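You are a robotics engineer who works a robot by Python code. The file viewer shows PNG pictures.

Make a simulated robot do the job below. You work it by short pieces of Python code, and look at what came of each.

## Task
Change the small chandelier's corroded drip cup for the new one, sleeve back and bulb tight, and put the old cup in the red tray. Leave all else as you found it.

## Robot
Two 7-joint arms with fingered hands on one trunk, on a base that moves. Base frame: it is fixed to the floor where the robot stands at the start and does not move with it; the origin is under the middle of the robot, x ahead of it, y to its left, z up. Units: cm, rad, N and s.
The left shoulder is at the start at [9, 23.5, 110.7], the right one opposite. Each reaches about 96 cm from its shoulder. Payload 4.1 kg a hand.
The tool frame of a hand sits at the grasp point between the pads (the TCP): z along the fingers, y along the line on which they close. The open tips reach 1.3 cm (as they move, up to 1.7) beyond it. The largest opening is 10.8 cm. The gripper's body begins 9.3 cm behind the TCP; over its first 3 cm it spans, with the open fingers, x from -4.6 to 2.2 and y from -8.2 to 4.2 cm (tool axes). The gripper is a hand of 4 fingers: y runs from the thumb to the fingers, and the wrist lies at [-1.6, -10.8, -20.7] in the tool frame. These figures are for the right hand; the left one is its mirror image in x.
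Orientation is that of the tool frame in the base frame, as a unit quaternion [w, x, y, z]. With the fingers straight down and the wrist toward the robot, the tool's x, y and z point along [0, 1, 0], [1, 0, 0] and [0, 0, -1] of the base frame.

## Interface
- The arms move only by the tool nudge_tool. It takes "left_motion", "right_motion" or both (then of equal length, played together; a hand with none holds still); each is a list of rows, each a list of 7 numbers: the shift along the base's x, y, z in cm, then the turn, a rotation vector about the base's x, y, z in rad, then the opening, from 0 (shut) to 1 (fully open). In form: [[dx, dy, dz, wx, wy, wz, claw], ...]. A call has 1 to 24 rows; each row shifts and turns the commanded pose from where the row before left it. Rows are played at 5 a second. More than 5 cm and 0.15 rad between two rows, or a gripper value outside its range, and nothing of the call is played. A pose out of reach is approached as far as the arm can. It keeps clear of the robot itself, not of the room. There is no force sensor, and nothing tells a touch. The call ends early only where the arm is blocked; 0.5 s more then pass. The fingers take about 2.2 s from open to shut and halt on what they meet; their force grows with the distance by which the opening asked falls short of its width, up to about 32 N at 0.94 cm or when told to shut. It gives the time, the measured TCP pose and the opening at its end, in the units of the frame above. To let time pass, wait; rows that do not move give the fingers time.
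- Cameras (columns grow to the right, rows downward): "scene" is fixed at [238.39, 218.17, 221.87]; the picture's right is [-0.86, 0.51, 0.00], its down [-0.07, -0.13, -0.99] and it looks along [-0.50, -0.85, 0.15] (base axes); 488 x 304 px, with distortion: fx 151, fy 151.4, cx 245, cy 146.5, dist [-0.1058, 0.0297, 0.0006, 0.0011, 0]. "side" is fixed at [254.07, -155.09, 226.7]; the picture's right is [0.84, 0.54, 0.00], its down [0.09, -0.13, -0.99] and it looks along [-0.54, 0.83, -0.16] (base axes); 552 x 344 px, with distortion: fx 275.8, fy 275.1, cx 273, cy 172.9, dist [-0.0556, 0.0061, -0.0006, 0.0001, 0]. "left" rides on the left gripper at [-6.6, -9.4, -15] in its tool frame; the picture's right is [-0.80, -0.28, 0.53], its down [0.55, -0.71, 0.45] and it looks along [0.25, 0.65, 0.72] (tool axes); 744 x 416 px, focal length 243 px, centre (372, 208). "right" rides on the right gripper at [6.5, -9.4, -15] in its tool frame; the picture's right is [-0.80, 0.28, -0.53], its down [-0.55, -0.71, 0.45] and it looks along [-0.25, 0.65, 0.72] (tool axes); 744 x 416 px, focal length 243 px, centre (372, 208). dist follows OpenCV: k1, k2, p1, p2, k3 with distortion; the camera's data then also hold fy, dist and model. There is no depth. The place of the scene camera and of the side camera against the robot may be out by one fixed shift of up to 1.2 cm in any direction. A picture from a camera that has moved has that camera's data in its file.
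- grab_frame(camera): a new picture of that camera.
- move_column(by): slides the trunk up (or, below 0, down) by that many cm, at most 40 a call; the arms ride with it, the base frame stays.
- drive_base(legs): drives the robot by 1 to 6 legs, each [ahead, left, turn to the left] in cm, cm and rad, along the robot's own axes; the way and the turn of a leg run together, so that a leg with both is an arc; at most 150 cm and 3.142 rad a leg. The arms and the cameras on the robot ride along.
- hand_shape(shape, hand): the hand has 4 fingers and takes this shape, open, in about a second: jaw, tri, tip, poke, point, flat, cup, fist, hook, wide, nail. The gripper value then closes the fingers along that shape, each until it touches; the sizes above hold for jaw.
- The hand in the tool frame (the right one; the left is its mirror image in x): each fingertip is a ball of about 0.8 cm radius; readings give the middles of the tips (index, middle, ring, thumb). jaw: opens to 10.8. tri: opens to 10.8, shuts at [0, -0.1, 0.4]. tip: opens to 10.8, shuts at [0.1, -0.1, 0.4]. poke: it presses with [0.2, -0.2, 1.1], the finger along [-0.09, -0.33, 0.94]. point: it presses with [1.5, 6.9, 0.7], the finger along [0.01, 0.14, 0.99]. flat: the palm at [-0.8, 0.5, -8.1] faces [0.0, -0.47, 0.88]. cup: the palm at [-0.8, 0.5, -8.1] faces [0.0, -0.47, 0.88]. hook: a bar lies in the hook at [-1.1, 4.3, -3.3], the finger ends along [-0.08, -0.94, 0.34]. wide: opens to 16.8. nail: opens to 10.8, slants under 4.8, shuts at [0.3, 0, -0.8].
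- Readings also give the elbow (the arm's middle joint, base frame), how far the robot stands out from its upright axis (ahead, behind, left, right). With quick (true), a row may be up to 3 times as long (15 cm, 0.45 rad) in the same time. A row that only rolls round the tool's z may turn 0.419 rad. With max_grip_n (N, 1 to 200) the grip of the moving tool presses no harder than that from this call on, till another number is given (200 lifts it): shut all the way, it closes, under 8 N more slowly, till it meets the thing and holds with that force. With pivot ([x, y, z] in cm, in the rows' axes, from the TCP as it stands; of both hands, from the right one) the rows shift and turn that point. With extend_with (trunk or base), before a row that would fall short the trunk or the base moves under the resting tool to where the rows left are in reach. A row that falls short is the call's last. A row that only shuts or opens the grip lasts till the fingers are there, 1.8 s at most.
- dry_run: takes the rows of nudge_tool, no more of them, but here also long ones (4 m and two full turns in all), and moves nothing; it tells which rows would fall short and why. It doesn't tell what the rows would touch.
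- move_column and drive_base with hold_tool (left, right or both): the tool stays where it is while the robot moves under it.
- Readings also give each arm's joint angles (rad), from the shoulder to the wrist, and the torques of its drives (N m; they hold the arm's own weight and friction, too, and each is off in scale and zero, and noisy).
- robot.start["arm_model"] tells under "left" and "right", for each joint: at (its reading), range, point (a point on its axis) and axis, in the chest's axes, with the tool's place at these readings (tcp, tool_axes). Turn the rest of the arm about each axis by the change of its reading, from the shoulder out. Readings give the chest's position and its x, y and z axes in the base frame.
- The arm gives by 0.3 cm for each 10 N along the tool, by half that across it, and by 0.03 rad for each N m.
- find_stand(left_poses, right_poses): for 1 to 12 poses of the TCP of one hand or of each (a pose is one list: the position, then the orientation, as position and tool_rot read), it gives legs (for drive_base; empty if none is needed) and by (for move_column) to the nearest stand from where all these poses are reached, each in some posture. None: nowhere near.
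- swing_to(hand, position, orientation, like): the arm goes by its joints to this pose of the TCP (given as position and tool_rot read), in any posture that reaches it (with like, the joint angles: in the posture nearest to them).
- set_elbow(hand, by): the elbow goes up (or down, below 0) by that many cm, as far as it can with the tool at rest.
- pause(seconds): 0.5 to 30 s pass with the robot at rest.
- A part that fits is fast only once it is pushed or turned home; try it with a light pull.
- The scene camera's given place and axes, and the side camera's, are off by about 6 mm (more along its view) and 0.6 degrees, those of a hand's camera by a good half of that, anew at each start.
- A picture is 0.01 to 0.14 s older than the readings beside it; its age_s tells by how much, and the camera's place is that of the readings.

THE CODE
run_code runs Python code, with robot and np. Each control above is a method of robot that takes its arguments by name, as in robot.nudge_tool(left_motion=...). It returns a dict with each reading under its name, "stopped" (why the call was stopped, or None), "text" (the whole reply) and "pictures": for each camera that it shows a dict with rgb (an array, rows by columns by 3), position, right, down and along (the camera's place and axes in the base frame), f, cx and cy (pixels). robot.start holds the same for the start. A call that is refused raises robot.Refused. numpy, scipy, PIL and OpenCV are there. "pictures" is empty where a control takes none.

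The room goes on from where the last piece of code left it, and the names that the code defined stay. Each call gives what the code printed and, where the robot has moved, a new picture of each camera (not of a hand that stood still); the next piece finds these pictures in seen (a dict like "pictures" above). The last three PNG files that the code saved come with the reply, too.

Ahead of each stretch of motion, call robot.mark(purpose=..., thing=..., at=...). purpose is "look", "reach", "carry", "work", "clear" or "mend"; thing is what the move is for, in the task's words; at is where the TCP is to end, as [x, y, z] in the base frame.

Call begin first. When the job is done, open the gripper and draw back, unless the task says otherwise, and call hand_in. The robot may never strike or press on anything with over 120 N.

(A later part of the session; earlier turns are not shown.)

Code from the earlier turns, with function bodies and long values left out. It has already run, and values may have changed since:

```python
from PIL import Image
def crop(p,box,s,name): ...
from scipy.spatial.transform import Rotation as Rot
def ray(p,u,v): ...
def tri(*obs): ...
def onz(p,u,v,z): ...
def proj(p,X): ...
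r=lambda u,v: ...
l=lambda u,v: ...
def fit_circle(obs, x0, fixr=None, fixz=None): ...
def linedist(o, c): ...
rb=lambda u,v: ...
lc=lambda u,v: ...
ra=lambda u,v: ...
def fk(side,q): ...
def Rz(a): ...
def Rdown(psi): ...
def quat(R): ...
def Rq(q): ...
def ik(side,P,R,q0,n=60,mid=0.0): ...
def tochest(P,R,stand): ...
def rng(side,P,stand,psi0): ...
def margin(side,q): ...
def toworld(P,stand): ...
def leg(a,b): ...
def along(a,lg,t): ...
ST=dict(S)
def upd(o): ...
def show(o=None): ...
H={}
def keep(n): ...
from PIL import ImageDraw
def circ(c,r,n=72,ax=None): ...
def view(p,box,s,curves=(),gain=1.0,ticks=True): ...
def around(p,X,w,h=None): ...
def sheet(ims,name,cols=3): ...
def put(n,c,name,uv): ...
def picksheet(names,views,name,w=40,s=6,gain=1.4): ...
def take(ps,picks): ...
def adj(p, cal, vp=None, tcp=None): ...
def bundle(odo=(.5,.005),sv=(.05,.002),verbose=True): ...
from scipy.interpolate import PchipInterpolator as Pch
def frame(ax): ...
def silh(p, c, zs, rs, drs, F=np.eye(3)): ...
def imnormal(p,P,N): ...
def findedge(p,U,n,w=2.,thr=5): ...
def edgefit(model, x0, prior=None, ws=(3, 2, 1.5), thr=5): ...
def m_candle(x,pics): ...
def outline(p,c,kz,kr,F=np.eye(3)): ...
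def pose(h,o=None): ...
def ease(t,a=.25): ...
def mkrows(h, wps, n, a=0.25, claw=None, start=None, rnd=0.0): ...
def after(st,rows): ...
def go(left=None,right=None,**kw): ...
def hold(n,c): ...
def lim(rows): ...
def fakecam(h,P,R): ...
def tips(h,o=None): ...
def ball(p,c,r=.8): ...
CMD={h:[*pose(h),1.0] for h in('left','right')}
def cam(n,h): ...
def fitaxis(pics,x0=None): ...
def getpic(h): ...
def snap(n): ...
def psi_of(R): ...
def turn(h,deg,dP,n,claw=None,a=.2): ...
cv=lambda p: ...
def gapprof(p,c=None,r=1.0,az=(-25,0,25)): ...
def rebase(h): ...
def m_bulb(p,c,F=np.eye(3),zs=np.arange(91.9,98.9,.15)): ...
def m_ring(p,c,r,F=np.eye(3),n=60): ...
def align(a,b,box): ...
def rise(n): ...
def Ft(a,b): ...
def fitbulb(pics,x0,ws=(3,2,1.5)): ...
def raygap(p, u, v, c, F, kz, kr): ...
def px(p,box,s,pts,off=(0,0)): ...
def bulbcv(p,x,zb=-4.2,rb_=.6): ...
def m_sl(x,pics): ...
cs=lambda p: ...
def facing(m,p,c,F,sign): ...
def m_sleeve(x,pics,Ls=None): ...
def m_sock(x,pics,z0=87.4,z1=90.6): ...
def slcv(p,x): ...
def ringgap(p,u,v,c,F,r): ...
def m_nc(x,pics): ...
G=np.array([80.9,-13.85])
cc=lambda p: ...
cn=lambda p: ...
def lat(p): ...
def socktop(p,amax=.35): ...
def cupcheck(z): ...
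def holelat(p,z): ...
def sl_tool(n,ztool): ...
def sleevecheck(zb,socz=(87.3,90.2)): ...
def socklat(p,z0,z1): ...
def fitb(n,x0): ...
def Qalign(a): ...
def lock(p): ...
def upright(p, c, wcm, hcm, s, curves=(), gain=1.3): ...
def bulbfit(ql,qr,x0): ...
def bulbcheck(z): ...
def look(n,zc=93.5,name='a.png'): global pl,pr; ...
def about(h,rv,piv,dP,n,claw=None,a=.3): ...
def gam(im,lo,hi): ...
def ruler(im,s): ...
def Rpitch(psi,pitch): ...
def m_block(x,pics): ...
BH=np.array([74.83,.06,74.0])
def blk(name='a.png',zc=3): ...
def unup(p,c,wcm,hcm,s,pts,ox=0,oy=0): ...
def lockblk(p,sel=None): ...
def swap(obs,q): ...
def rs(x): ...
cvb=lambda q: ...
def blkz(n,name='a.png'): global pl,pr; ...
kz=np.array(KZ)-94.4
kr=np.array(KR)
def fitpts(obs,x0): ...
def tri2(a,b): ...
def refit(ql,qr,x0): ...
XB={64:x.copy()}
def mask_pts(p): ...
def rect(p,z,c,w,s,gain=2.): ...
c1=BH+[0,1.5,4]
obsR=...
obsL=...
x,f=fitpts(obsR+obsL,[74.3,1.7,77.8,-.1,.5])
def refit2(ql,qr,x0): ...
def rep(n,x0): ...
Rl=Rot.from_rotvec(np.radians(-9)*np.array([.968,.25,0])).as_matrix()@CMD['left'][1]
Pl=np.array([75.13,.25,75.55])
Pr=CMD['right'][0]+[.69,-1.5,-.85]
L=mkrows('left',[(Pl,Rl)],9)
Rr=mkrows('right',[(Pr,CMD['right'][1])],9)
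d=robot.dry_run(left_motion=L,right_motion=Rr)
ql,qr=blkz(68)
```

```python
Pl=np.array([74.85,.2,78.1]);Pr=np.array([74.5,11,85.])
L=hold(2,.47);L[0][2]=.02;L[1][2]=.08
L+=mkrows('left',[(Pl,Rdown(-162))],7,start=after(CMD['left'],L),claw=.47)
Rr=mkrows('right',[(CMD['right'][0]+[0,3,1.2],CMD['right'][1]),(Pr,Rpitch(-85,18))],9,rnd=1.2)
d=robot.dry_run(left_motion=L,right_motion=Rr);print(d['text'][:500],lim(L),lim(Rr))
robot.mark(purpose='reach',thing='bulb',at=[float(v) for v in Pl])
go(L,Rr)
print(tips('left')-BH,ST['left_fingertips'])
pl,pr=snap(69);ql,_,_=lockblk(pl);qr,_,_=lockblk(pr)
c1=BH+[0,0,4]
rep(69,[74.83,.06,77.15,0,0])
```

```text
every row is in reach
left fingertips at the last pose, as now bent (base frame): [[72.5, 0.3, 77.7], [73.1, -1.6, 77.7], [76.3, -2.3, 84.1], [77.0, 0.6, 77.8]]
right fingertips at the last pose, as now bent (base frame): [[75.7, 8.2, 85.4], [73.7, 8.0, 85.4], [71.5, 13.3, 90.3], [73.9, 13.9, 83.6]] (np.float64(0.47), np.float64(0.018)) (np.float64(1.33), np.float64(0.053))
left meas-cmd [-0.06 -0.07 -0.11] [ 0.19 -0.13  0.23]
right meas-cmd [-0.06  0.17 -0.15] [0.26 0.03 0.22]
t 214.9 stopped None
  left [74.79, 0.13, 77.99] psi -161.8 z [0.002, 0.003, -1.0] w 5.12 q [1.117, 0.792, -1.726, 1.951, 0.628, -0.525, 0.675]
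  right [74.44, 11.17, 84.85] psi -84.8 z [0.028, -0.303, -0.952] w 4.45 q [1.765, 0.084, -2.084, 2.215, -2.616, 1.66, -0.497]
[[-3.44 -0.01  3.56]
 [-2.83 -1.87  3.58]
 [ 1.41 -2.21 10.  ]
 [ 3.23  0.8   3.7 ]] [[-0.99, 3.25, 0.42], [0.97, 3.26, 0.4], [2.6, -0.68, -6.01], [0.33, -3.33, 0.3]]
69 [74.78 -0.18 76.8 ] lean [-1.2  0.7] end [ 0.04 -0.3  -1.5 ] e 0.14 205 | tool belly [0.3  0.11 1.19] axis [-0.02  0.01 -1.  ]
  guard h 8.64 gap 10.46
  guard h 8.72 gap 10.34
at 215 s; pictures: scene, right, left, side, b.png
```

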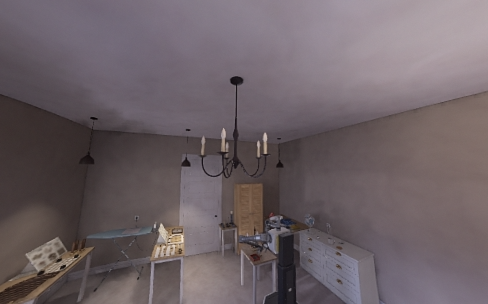

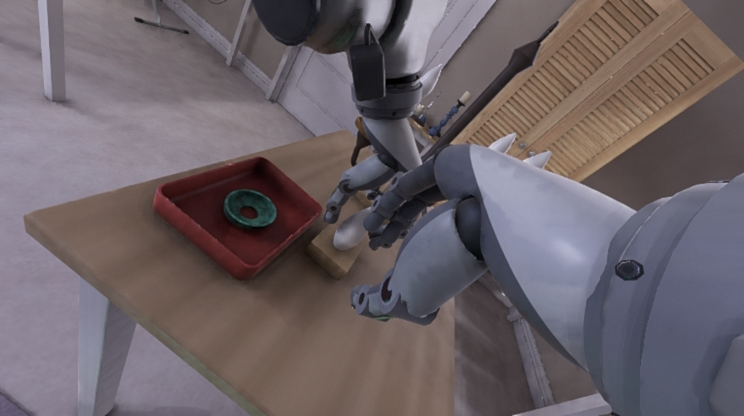

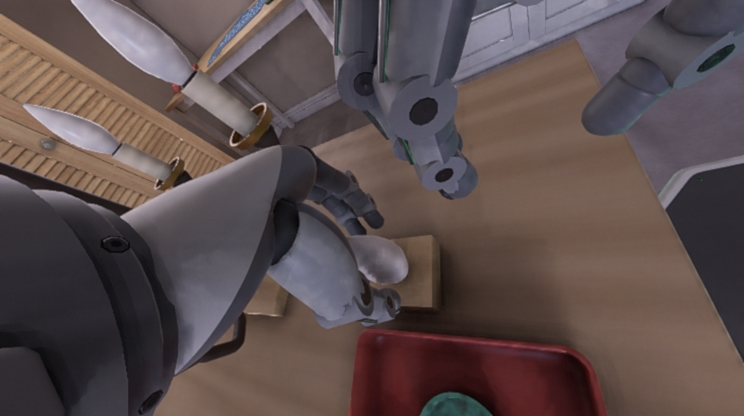

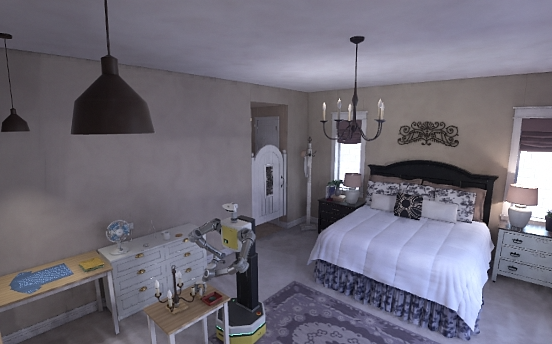

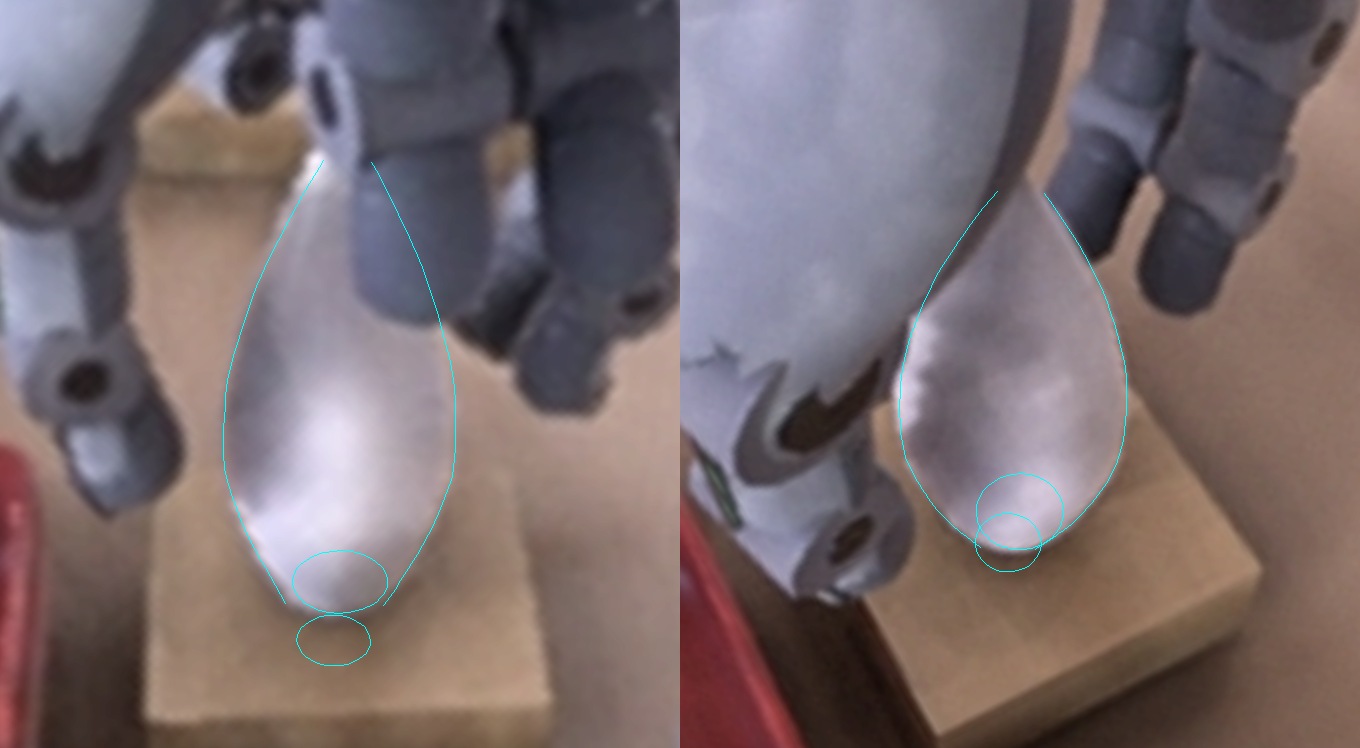

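```python
P,R=pose('left')
for nm,a,b in(('raw',pl,pr),('rawL lockR',pl,qr)):
    def m(x):
        c=np.array(x[:3]);F=np.eye(3)
        p_,Pq,N,ok=m_bulb(a,c,F,np.arange(91.7,98.6,.1));n=np.cross([0,0,1],c-a['position']);side=(Pq-c)@n
        o1=(p_,Pq,N,ok&((side<0)|(Pq[:,2]<c[2]+.5)))
        p_,Pq,N,ok=m_bulb(b,c,F,np.arange(91.6,98,.1));n=np.cross([0,0,1],c-b['position']);side=(Pq-c)@n
        return [o1,(p_,Pq,N,ok&((side>0)|(Pq[:,2]<c[2]+1)))]
    y,e,k=edgefit(m,[74.8,0,76.9],ws=(3,2,1.5,1.2),thr=4);print(nm,y,e,k,'tool',R.T@(y-P))
print(np.array(ql['position'])-pl['position'],np.array(qr['position'])-pr['position'])
sheet([rect(p,74,BH,8.4,70) for p in(pl,pr)],'a.png',2)
```

```text
raw [74.9   0.17 77.12] 0.26019836639948724 205 tool [-0.   -0.11  0.87]
rawL lockR [74.84  0.11 76.99] 0.22151022402438342 203 tool [ 0.03 -0.04  1.  ]
[ 0.13 -0.1   0.33] [-0.07  0.01 -0.1 ]
at 215 s; pictures: a.png
```

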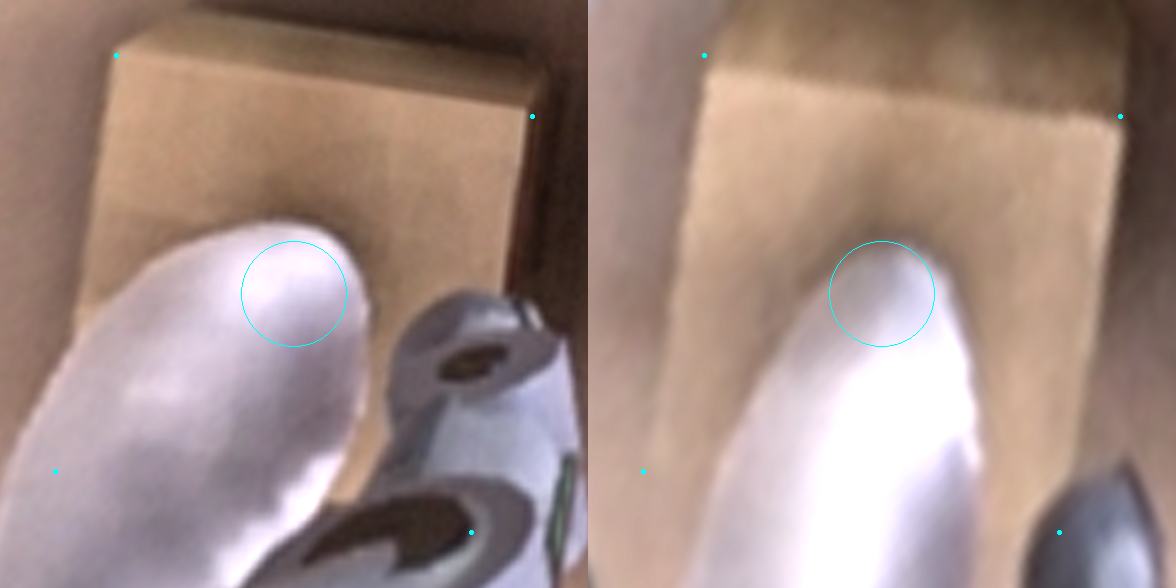

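```python
rows=[[.15,.05,-.08,0,0,0,.47]]+hold(1,0)
robot.mark(purpose='reach',thing='bulb',at=[float(v) for v in after(CMD['left'],rows)[0]])
go(rows,max_grip_n=12)
print(ST['left_fingertips'])
pl,pr=snap(70)
def inhand(a,b,x0,n):
    def m(x):
        c=np.array(x[:3]);F=Ft(x[3],x[4])
        p_,Pq,N,ok=m_bulb(a,c,F,np.arange(91.7,98.6,.1));nn=np.cross([0,0,1],c-a['position']);side=(Pq-c)@nn
        o1=(p_,Pq,N,ok&((side<0)|(Pq[:,2]<c[2]+.5)))
        p_,Pq,N,ok=m_bulb(b,c,F,np.arange(91.6,98,.1));nn=np.cross([0,0,1],c-b['position']);side=(Pq-c)@nn
        return [o1,(p_,Pq,N,ok&((side>0)|(Pq[:,2]<c[2]+1)))]
    y,e,k=edgefit(m,x0,ws=(3,2,1.5,1.2),thr=4);P,R=pose('left',H[n]['st']);F=Ft(y[3],y[4])
    print(y[:3],np.degrees(y[3:]),e,k,'tool',R.T@(y[:3]-P),R.T@F[:,2])
    sheet([upright(q,y[:3],9,11,75,outline(q,y[:3],kz,kr,F),1.6) for q in (b,a)],'b.png',2);return y
y=inhand(pl,pr,[74.87,.14,77.05,0,0],70)
```

```text
left meas-cmd [-0.06 -0.12 -0.03] [ 0.19 -0.13  0.23]
t 216.6 stopped None
  left [74.94, 0.13, 77.99] psi -161.8 z [0.002, 0.003, -1.0] w 2.66 q [1.115, 0.796, -1.726, 1.953, 0.627, -0.524, 0.674]
  right [74.43, 11.15, 84.85] psi -84.8 z [0.026, -0.303, -0.952] w 4.45 q [1.763, 0.084, -2.084, 2.215, -2.618, 1.66, -0.497]
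[[-1.0, 2.17, 0.49], [0.98, 2.14, 0.46], [2.75, -0.65, -6.11], [0.04, -2.31, 0.29]]
[75.02  0.29 77.07] [0.18 2.22] 0.2602048314773099 179 tool [-0.13 -0.12  0.92] [-0.04 -0.02 -1.  ]
at 217 s; pictures: scene, left, side, b.png
```

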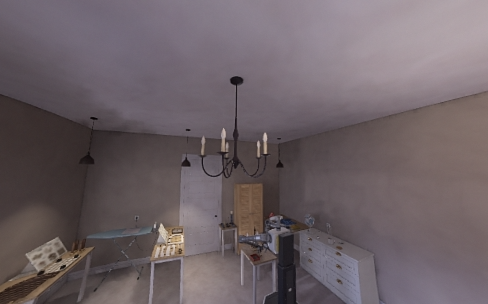

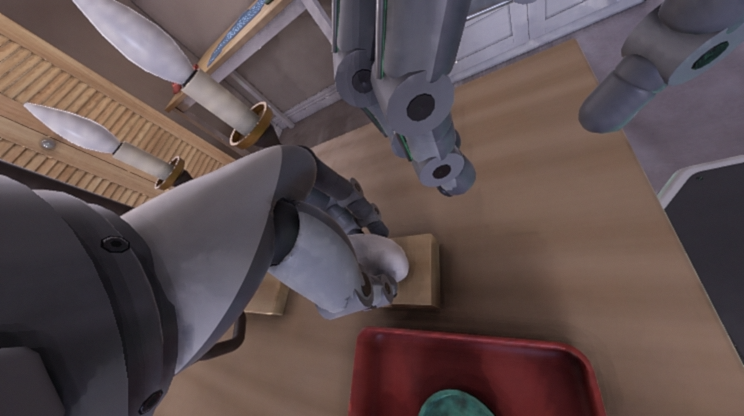

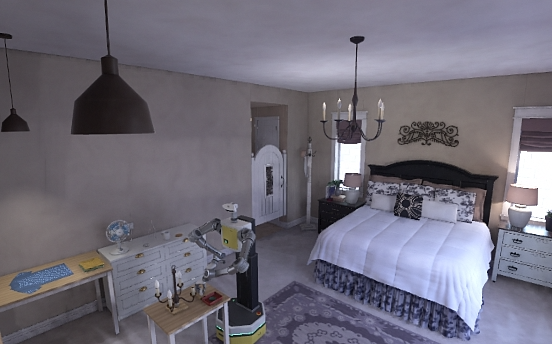

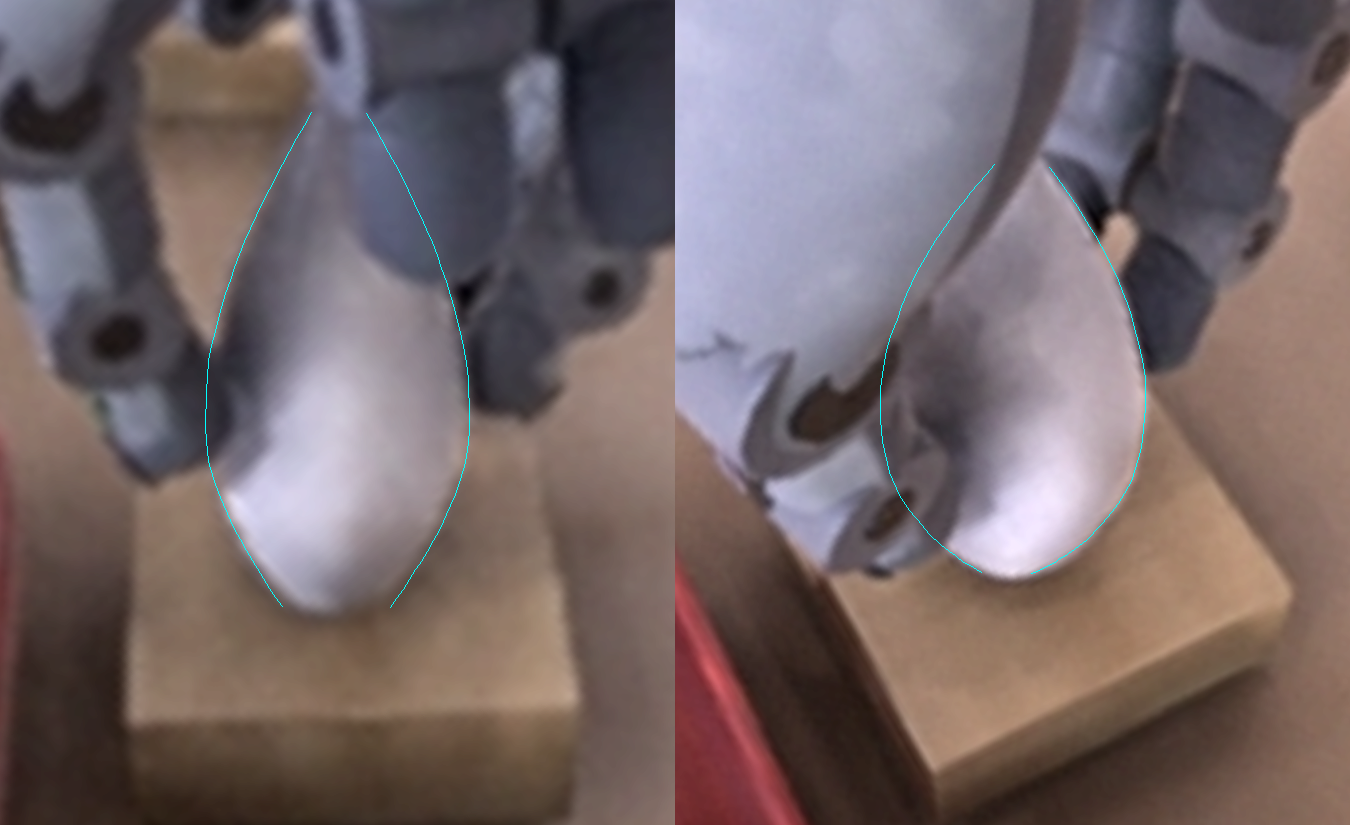

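```python
for n in sorted(H):
    if 14<=n<=55:
        st=H[n]['st'];P,R=pose('left',st);Pr_,Rr_=pose('right',st)
        print(n,P,'psi %.0f'%np.degrees(np.arctan2(R[1,1],R[0,1])),R[:,2].round(3),st['left_gripper_width'],st['left_fingertips'][0],st['left_fingertips'][3],'|',Pr_)
rows=mkrows('left',[(CMD['left'][0]+[0,0,2.6],CMD['left'][1])],5)
robot.mark(purpose='carry',thing='bulb',at=[float(v) for v in after(CMD['left'],rows)[0]])
go(rows)
print(ST['left_fingertips'])
pl,pr=snap(71)
y=inhand(pl,pr,y+[0,0,2.6,0,0],71)
```

```text
14 [ 80.79 -13.96  95.47] psi 132 [-0.01  0.   -1.  ] 5.14 [-0.9, 3.35, 0.39] [0.28, -3.39, 0.33] | [60.92  6.26 99.09]
15 [ 81.13 -13.78  95.62] psi -52 [ 0.01  0.01 -1.  ] 2.8 [-0.93, 2.02, 0.43] [0.11, -2.37, 0.31] | [61.05  6.2  99.35]
16 [ 81.07 -13.86  95.68] psi -52 [ 0.01  0.01 -1.  ] 2.78 [-0.93, 2.02, 0.43] [0.11, -2.37, 0.31] | [61.07  6.2  99.2 ]
17 [ 81.09 -13.99  95.66] psi 132 [-0.  0. -1.] 5.08 [-0.89, 3.27, 0.4] [0.31, -3.31, 0.27] | [61.05  6.23 99.22]
18 [ 81.03 -13.77  95.8 ] psi -52 [ 0. -0. -1.] 2.81 [-0.94, 1.98, 0.38] [0.04, -2.37, 0.34] | [61.06  6.22 99.21]
19 [ 81.1  -13.96  95.6 ] psi 132 [-0. -0. -1.] 5.16 [-0.93, 3.25, 0.36] [0.31, -3.35, 0.26] | [61.05  6.22 99.19]
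20 [ 80.88 -13.94  96.24] psi -52 [-0. -0. -1.] 2.81 [-0.98, 1.96, 0.49] [0.13, -2.23, 0.25] | [61.03  6.23 99.19]
21 [ 96.14 -25.    95.98] psi -160 [-0.  0. -1.] 2.81 [-0.98, 1.96, 0.49] [0.13, -2.23, 0.25] | [61.05  6.18 99.17]
22 [ 96.15 -25.18  95.99] psi -160 [-0.  0. -1.] 2.81 [-0.98, 1.96, 0.49] [0.13, -2.23, 0.25] | [ 80.81 -13.93  90.04]
23 [ 96.15 -25.18  95.99] psi -160 [-0.  0. -1.] 2.81 [-0.98, 1.96, 0.49] [0.13, -2.23, 0.25] | [ 80.96 -13.76  90.2 ]
24 [ 96.16 -25.18  96.  ] psi -160 [-0.  0. -1.] 2.82 [-0.94, 1.91, 0.38] [0.13, -2.23, 0.25] | [ 81.08 -13.78  98.84]
25 [ 96.13 -25.15  96.  ] psi -160 [-0.  0. -1.] 2.8 [-0.94, 1.91, 0.38] [0.13, -2.23, 0.25] | [73.34  9.57 77.32]
26 [ 96.14 -25.17  96.  ] psi -160 [-0.  0. -1.] 2.8 [-0.94, 1.91, 0.38] [0.13, -2.23, 0.25] | [73.4   9.41 77.1 ]
27 [ 96.15 -25.17  95.99] psi -160 [-0.  0. -1.] 2.96 [-0.86, 1.9, 0.41] [0.19, -2.25, 0.15] | [ 80.93 -13.75  85.69]
28 [ 96.16 -25.19  95.99] psi -160 [-0.  0. -1.] 2.98 [-0.86, 1.9, 0.41] [0.19, -2.25, 0.15] | [ 80.86 -13.94  85.5 ]
29 [ 96.15 -25.18  96.  ] psi -160 [-0.  0. -1.] 2.85 [-1.0, 1.9, 0.46] [0.19, -2.25, 0.15] | [ 80.79 -13.8   94.42]
30 [ 96.14 -25.15  96.01] psi -160 [-0.  0. -1.] 2.78 [-1.0, 1.9, 0.46] [0.09, -2.21, 0.31] | [86.29  3.35 73.63]
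31 [ 96.14 -25.14  96.03] psi -160 [-0.  0. -1.] 2.83 [-1.0, 1.9, 0.46] [0.09, -2.21, 0.31] | [86.43  3.35 73.69]
32 [ 96.11 -25.17  96.01] psi -160 [ 0.  0. -1.] 2.83 [-1.0, 1.9, 0.46] [0.09, -2.21, 0.31] | [62.87 13.48 74.47]
33 [ 96.14 -25.16  96.01] psi -160 [-0.  0. -1.] 2.81 [-1.0, 1.9, 0.46] [0.09, -2.21, 0.31] | [62.84 13.43 73.32]
34 [ 96.12 -25.16  96.01] psi -160 [ 0.  0. -1.] 2.81 [-1.0, 1.9, 0.46] [0.09, -2.21, 0.31] | [62.77 13.58 73.33]
35 [ 96.11 -25.17  96.01] psi -160 [ 0.  0. -1.] 2.8 [-1.0, 1.9, 0.46] [0.09, -2.21, 0.31] | [62.73 13.57 75.82]
36 [ 96.15 -25.17  96.  ] psi -160 [-0.  0. -1.] 2.81 [-1.0, 1.9, 0.46] [0.09, -2.21, 0.31] | [ 80.83 -13.7   93.4 ]
37 [ 96.15 -25.18  95.99] psi -160 [-0.  0. -1.] 2.74 [-1.02, 1.76, 0.36] [0.09, -2.21, 0.31] | [ 80.62 -13.95  93.09]
38 [ 96.15 -25.18  95.99] psi -160 [-0.  0. -1.] 2.78 [-1.02, 1.91, 0.34] [0.09, -2.21, 0.31] | [ 80.74 -13.93  91.84]
39 [ 96.16 -25.18  96.  ] psi -160 [-0.  0. -1.] 2.7 [-0.95, 1.83, 0.42] [0.09, -2.21, 0.31] | [ 80.66 -14.03  85.76]
40 [ 96.15 -25.17  96.  ] psi -160 [-0.  0. -1.] 2.79 [-0.95, 1.83, 0.42] [0.15, -2.21, 0.23] | [73.16  9.45 77.33]
41 [ 96.15 -25.17  95.99] psi -160 [-0.  0. -1.] 2.8 [-0.95, 1.83, 0.42] [0.12, -2.16, 0.31] | [73.44  9.64 77.27]
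42 [ 96.15 -25.17  96.  ] psi -160 [-0.  0. -1.] 2.72 [-0.95, 1.83, 0.42] [0.12, -2.16, 0.31] | [ 80.69 -14.    97.57]
43 [ 96.16 -25.18  96.  ] psi -160 [-0.  0. -1.] 2.72 [-0.95, 1.83, 0.42] [0.12, -2.16, 0.31] | [ 80.76 -13.96  97.07]
44 [ 96.15 -25.18  95.99] psi -160 [-0.  0. -1.] 2.7 [-0.95, 1.83, 0.42] [0.12, -2.16, 0.31] | [ 80.84 -13.94  95.98]
45 [ 96.15 -25.17  96.  ] psi -160 [-0.  0. -1.] 2.7 [-0.95, 1.83, 0.42] [0.12, -2.16, 0.31] | [ 80.89 -13.93  90.3 ]
46 [ 96.15 -25.19  95.97] psi -160 [-0.  0. -1.] 2.7 [-0.95, 1.83, 0.42] [0.12, -2.16, 0.31] | [86.93  9.15 87.84]
47 [ 80.67 -13.94  96.  ] psi -55 [-0.05  0.07 -1.  ] 2.71 [-0.93, 1.85, 0.49] [0.12, -2.16, 0.31] | [86.92  9.17 87.87]
48 [ 80.68 -13.92  95.44] psi -55 [-0.05  0.07 -1.  ] 2.71 [-0.93, 1.85, 0.49] [0.12, -2.16, 0.31] | [86.92  9.17 87.87]
49 [ 80.85 -13.97  94.82] psi -55 [-0.05  0.07 -1.  ] 2.52 [-0.92, 1.83, 0.37] [0.07, -1.9, 0.2] | [86.92  9.18 87.86]
50 [ 80.64 -13.6   94.73] psi -55 [-0.01  0.02 -1.  ] 2.47 [-0.93, 1.63, 0.36] [0.07, -1.9, 0.2] | [86.92  9.17 87.87]
51 [ 80.95 -13.58  94.61] psi -105 [ 0.01  0.02 -1.  ] 2.45 [-0.93, 1.63, 0.36] [0.07, -1.9, 0.2] | [86.91  9.17 87.86]
52 [ 80.65 -13.46  94.53] psi -105 [ 0.01  0.02 -1.  ] 2.45 [-0.93, 1.63, 0.36] [0.07, -1.9, 0.2] | [86.92  9.16 87.86]
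53 [ 81.2  -13.61  94.18] psi -167 [ 0.01  0.   -1.  ] 1.08 [-0.96, 1.25, 0.43] [-0.09, -0.91, 0.18] | [86.92  9.19 87.88]
54 [ 81.2  -13.6   94.18] psi -167 [ 0.01  0.   -1.  ] 1.11 [-0.88, 1.19, 0.4] [-0.08, -1.0, 0.08] | [61.99  6.72 78.55]
55 [75.25  0.1  76.44] psi -162 [-0. -0. -1.] 1.13 [-0.82, 1.03, 0.4] [-0.08, -0.85, 0.06] | [61.88  6.73 78.35]
left meas-cmd [-0.09 -0.17  0.06] [ 0.19 -0.13  0.23]
t 218.1 stopped None
  left [74.91, 0.08, 80.68] psi -161.8 z [0.002, 0.003, -1.0] w 2.7 q [1.162, 0.824, -1.721, 2.007, 0.665, -0.546, 0.679]
  right [74.44, 11.16, 84.86] psi -84.8 z [0.026, -0.303, -0.952] w 4.45 q [1.765, 0.084, -2.084, 2.215, -2.618, 1.66, -0.497]
[[-0.99, 2.09, 0.38], [0.96, 2.01, 0.24], [2.74, -0.48, -7.09], [0.04, -2.31, 0.29]]
[74.89  0.01 79.52] [-0.92  1.38] 0.16324971150736015 170 tool [0.07 0.05 1.16] [-0.03  0.   -1.  ]
at 218 s; pictures: scene, left, side, b.png
```

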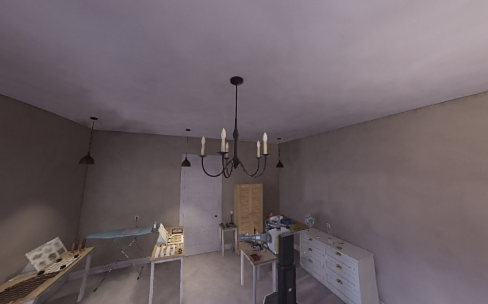

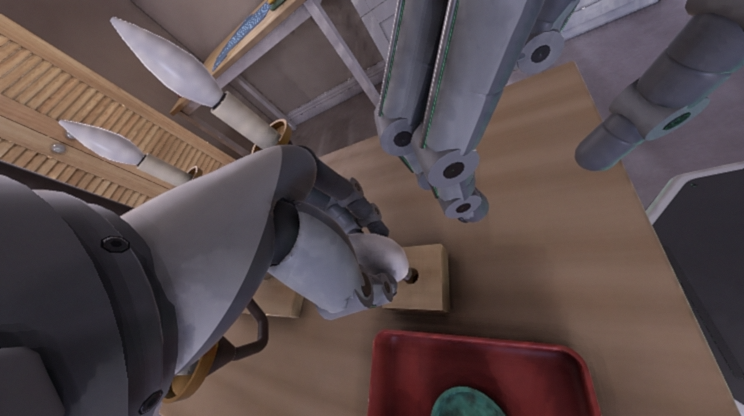

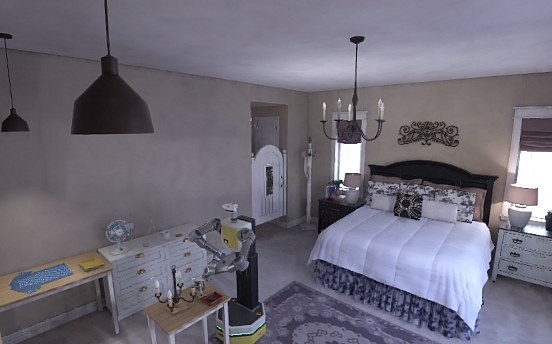

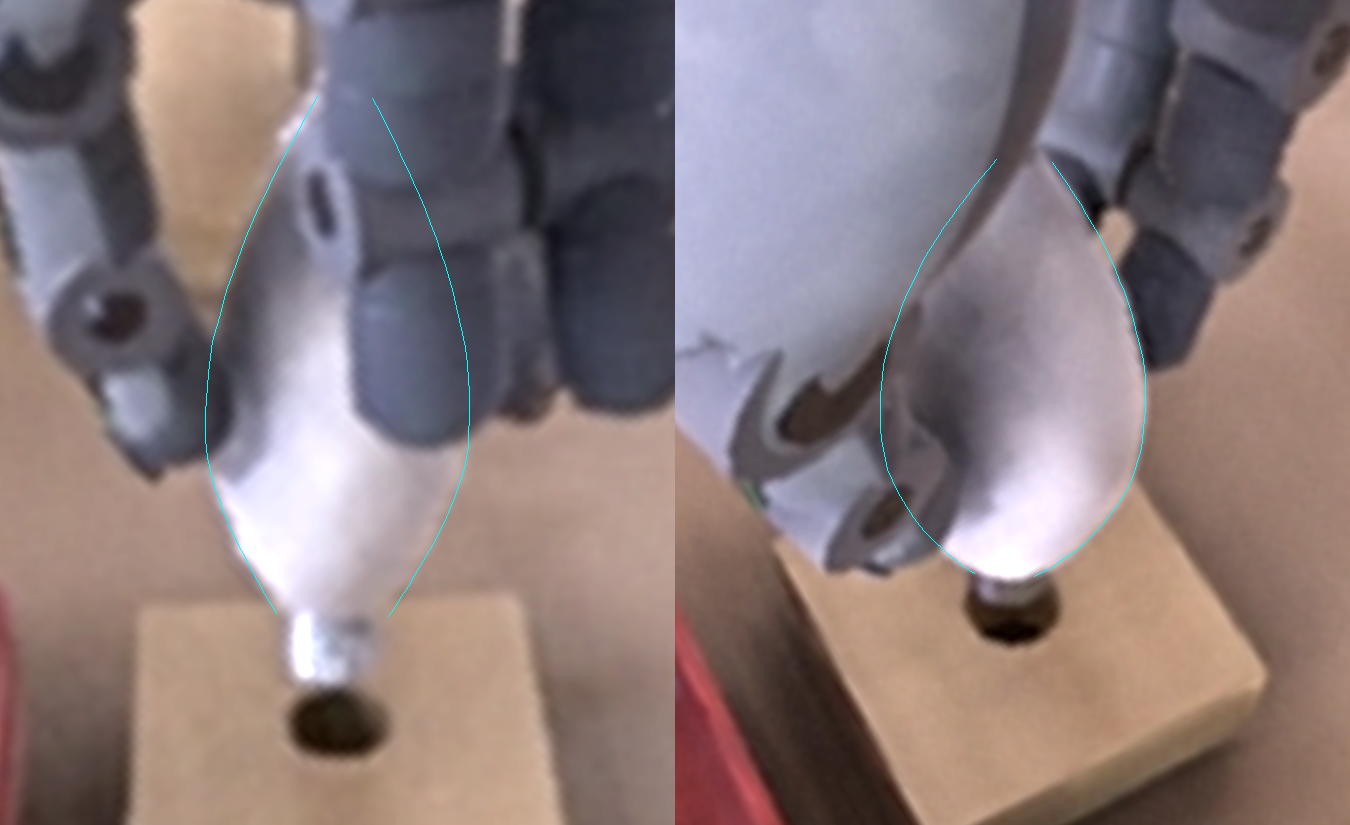

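```python
ims=[]
for n in (15,18,20,21,30,46,48,70,71):
    ims.append(Image.fromarray(np.clip(H[n]['pics']['left']['rgb'][170:330,320:450]*1.5,0,255).astype(np.uint8)).resize((130*2+10,160*2+10),Image.BICUBIC))
sheet(ims,'a.png',5)
for n in (20,21,30,46,47,48,49,70,71): print(n,H[n]['st']['clock'])
```

```text
20 82.0
21 86.5
30 119.0
46 172.4
47 178.1
48 179.4
49 180.9
70 216.6
71 218.1
at 218 s; pictures: a.png
```

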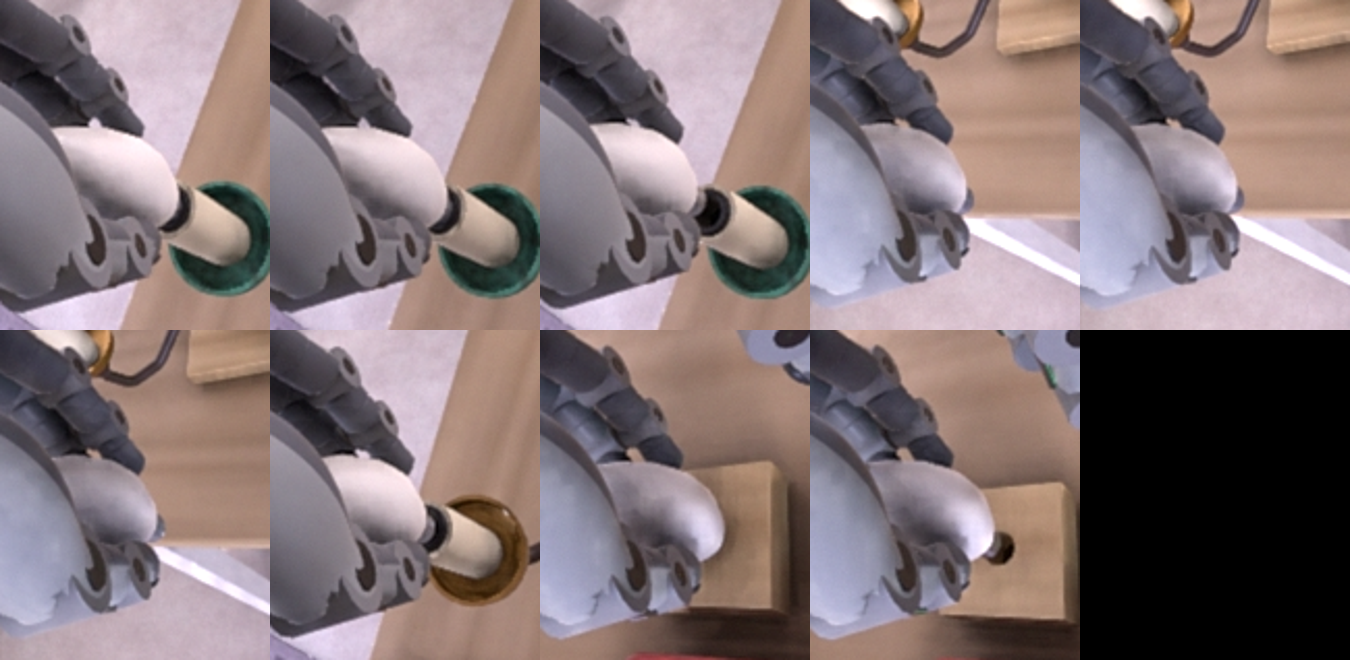

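```python
Pl=np.array([80.85,-13.7,97.6])
L=mkrows('left',[([75.2,-.6,89],Rdown(-152)),([77.3,-6,97.9],Rdown(-108)),(Pl,Rdown(-55))],21,rnd=2.5,a=.2)
Rr=hold(9,.42)+mkrows('right',[([87,9,88],Rdown(-100))],12)
print(lim(L),lim(Rr),after(CMD['left'],L)[0])
Q=CMD['left'][0]+np.cumsum(np.array(L)[:,:3],0);print(Q[::2])
d=robot.dry_run(left_motion=L,right_motion=Rr);print(d['text'][:500])
```

```text
(np.float64(2.41), np.float64(0.126)) (np.float64(1.45), np.float64(0.045)) [ 80.85 -13.7   97.6 ]
[[ 75.01   0.22  80.92]
 [ 75.06  -0.02  83.3 ]
 [ 75.2   -0.55  87.78]
 [ 75.73  -1.97  91.26]
 [ 76.42  -3.74  94.18]
 [ 77.12  -5.52  97.  ]
 [ 78.    -7.52  97.84]
 [ 78.97  -9.61  97.76]
 [ 79.93 -11.7   97.68]
 [ 80.62 -13.2   97.62]
 [ 80.85 -13.7   97.6 ]]
every row is in reach
left fingertips at the last pose, as now bent (base frame): [[81.2, -16.2, 97.2], [82.7, -15.0, 97.3], [82.8, -11.9, 104.7], [79.6, -11.9, 97.3]]
right fingertips at the last pose, as now bent (base frame): [[87.4, 5.9, 87.5], [85.4, 6.3, 87.5], [84.4, 10.2, 93.9], [87.2, 12.2, 87.6]]
at 218 s; pictures: scene, side
```

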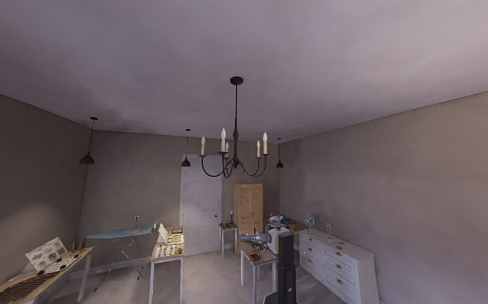

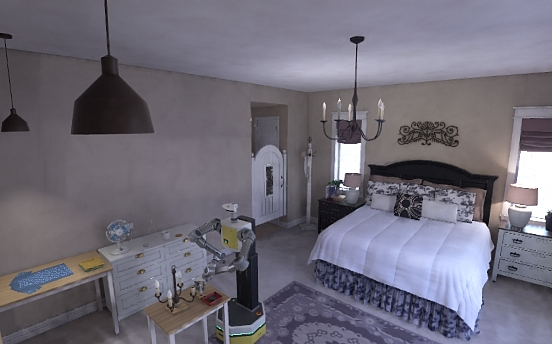

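```python
robot.mark(purpose='carry',thing='bulb',at=[float(v) for v in Pl])
go(L,Rr)
print(ST['left_fingertips'])
ql,qr=look(72,94.3)
x,e,k=bulbfit(ql,qr,[80.9,-13.85,96.5,0,0,-4.25,.58]);print(x,e,k)
```

```text
left meas-cmd [-0.06 -0.32  0.1 ] [ 0.18 -0.18  0.17]
right meas-cmd [-0.07  0.09 -0.13] [ 0.11 -0.01 -0.21]
t 222.7 stopped None
  left [80.79, -14.02, 97.7] psi -54.8 z [0.003, 0.003, -1.0] w 2.65 q [1.36, 0.677, -1.395, 1.888, 0.906, -1.798, 2.152]
  right [86.93, 9.09, 87.87] psi -100.2 z [0.0, 0.002, -1.0] w 4.45 q [1.798, 0.068, -1.761, 1.756, -2.077, 1.407, -0.845]
[[-0.96, 2.17, 0.4], [0.96, 2.01, 0.24], [2.74, -0.48, -7.09], [0.1, -2.18, 0.28]]
[ 0.21 90.97  1.09  1.38] [ 0.12 91.35  1.05  1.3 ]
[ 80.73 -13.95  96.48   0.03   0.04  -4.23   0.49] 0.2734994396238227 233
at 223 s; pictures: scene, right, left, side, a.png
```

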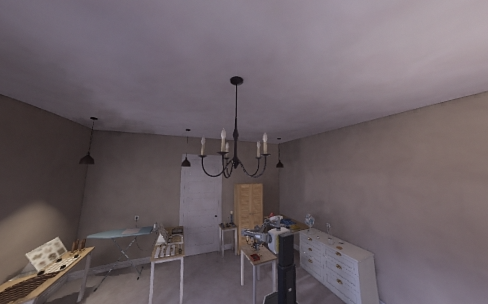

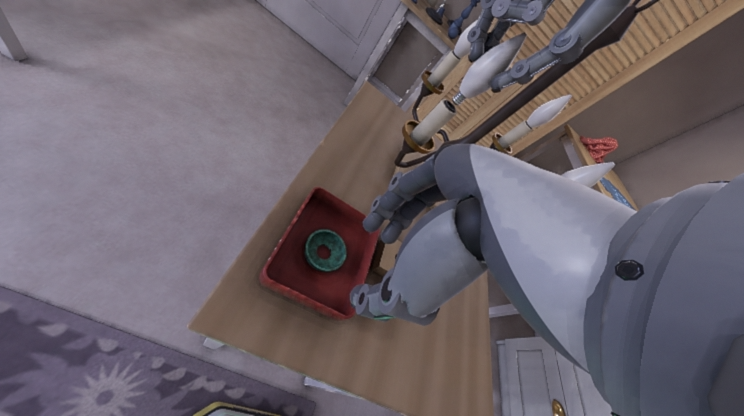

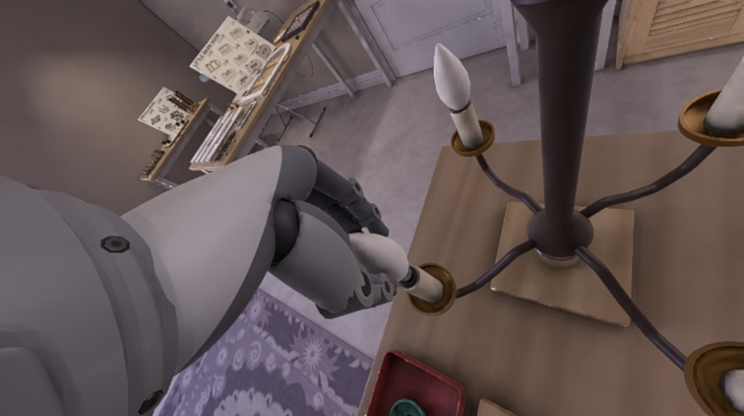

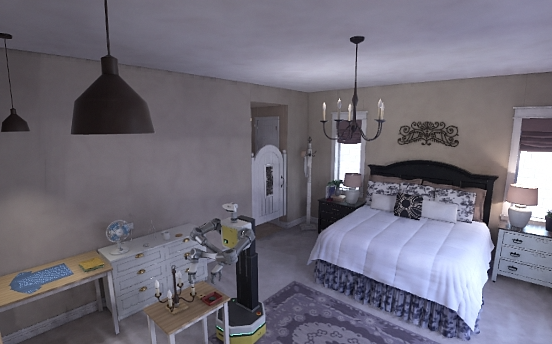

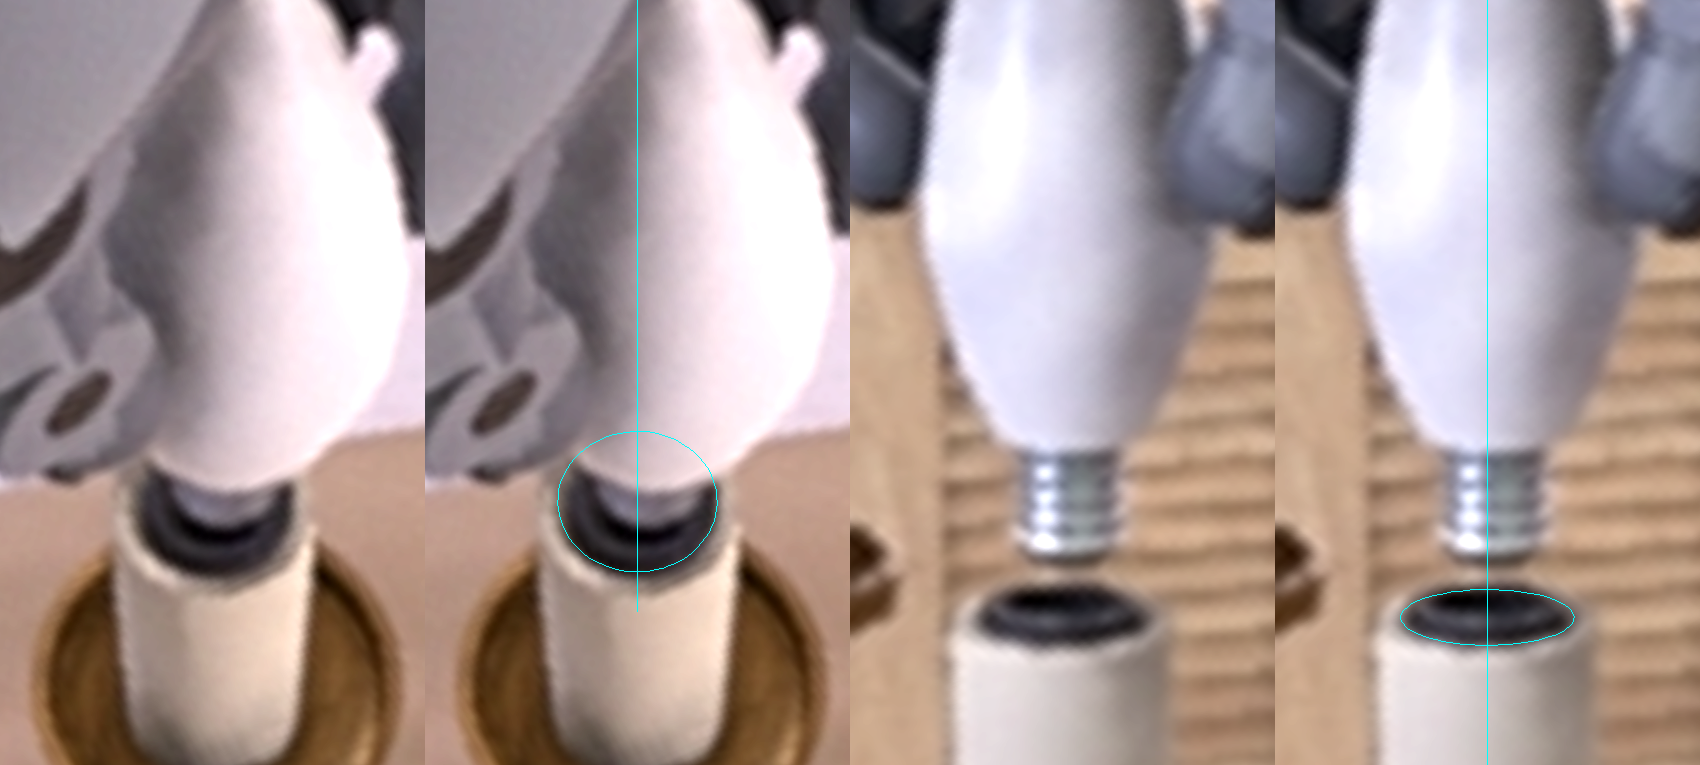

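```python
def avgpic(p,h,k=5):
    q=dict(p);q['rgb']=np.mean([p['rgb'].astype(np.float32)]+[getpic(h)['rgb'].astype(np.float32) for _ in range(k)],0).astype(np.float32);return q
def close(name='a.png',zc=92.0):
    global al,ar
    al,ar=avgpic(ql,'left'),avgpic(qr,'right');ims=[]
    for q,g in((al,1.7),(ar,1.25)):
        im=upright(q,[*G,zc],3.4,4,200,[],g);d=ImageDraw.Draw(im)
        for i in range(-16,17):
            d.line([(340+20*i,0),(340+20*i,14 if i%5 else 30)],fill=(255,0,0));d.line([(340+20*i,800),(340+20*i,786 if i%5 else 770)],fill=(255,0,0))
        ims.append(im)
    sheet(ims,name,2)
close()
print(ql['position'],qr['position'],lat(ql),lat(qr))
```

```text
[ 69.69 -10.21 113.17] [ 95.11  17.28 102.98] (array([0.31, 0.95]), array([ 0.95, -0.31])) (array([ 0.91, -0.42]), array([-0.42, -0.91]))
at 223 s; pictures: a.png
```

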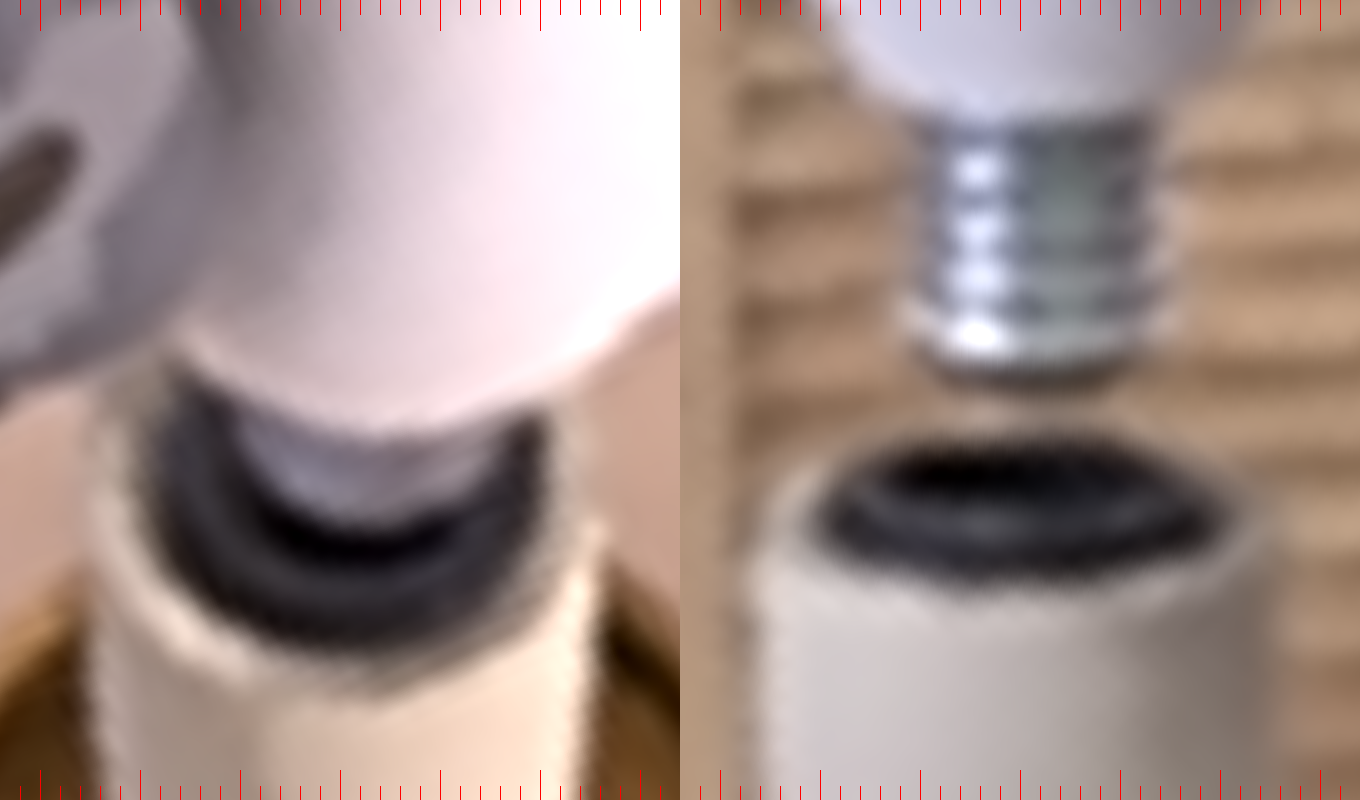

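```python
rows=turn('left',0,[.09,.05,-.55],3)
robot.mark(purpose='carry',thing='bulb',at=[float(v) for v in after(CMD['left'],rows)[0]])
go(rows)
ql,qr=look(73,94.0,'b.png');close()
print(ST['left_joint torques'])
```

```text
left meas-cmd [ 0.07 -0.16 -0.06] [ 0.18 -0.18  0.17]
t 223.5 stopped None
  left [81.01, -13.81, 96.99] psi -54.8 z [0.003, 0.003, -1.0] w 2.6 q [1.351, 0.677, -1.401, 1.89, 0.895, -1.792, 2.154]
  right [86.92, 9.1, 87.85] psi -100.1 z [0.0, 0.002, -1.0] w 4.45 q [1.798, 0.068, -1.761, 1.758, -2.079, 1.405, -0.843]
[ 0.13 91.2   1.07  1.35] [ 0.14 91.3   1.02  1.3 ]
[21.78, 6.54, 8.42, 1.23, -1.45, -0.47, 0.33]
at 224 s; pictures: scene, left, side, b.png, a.png
```

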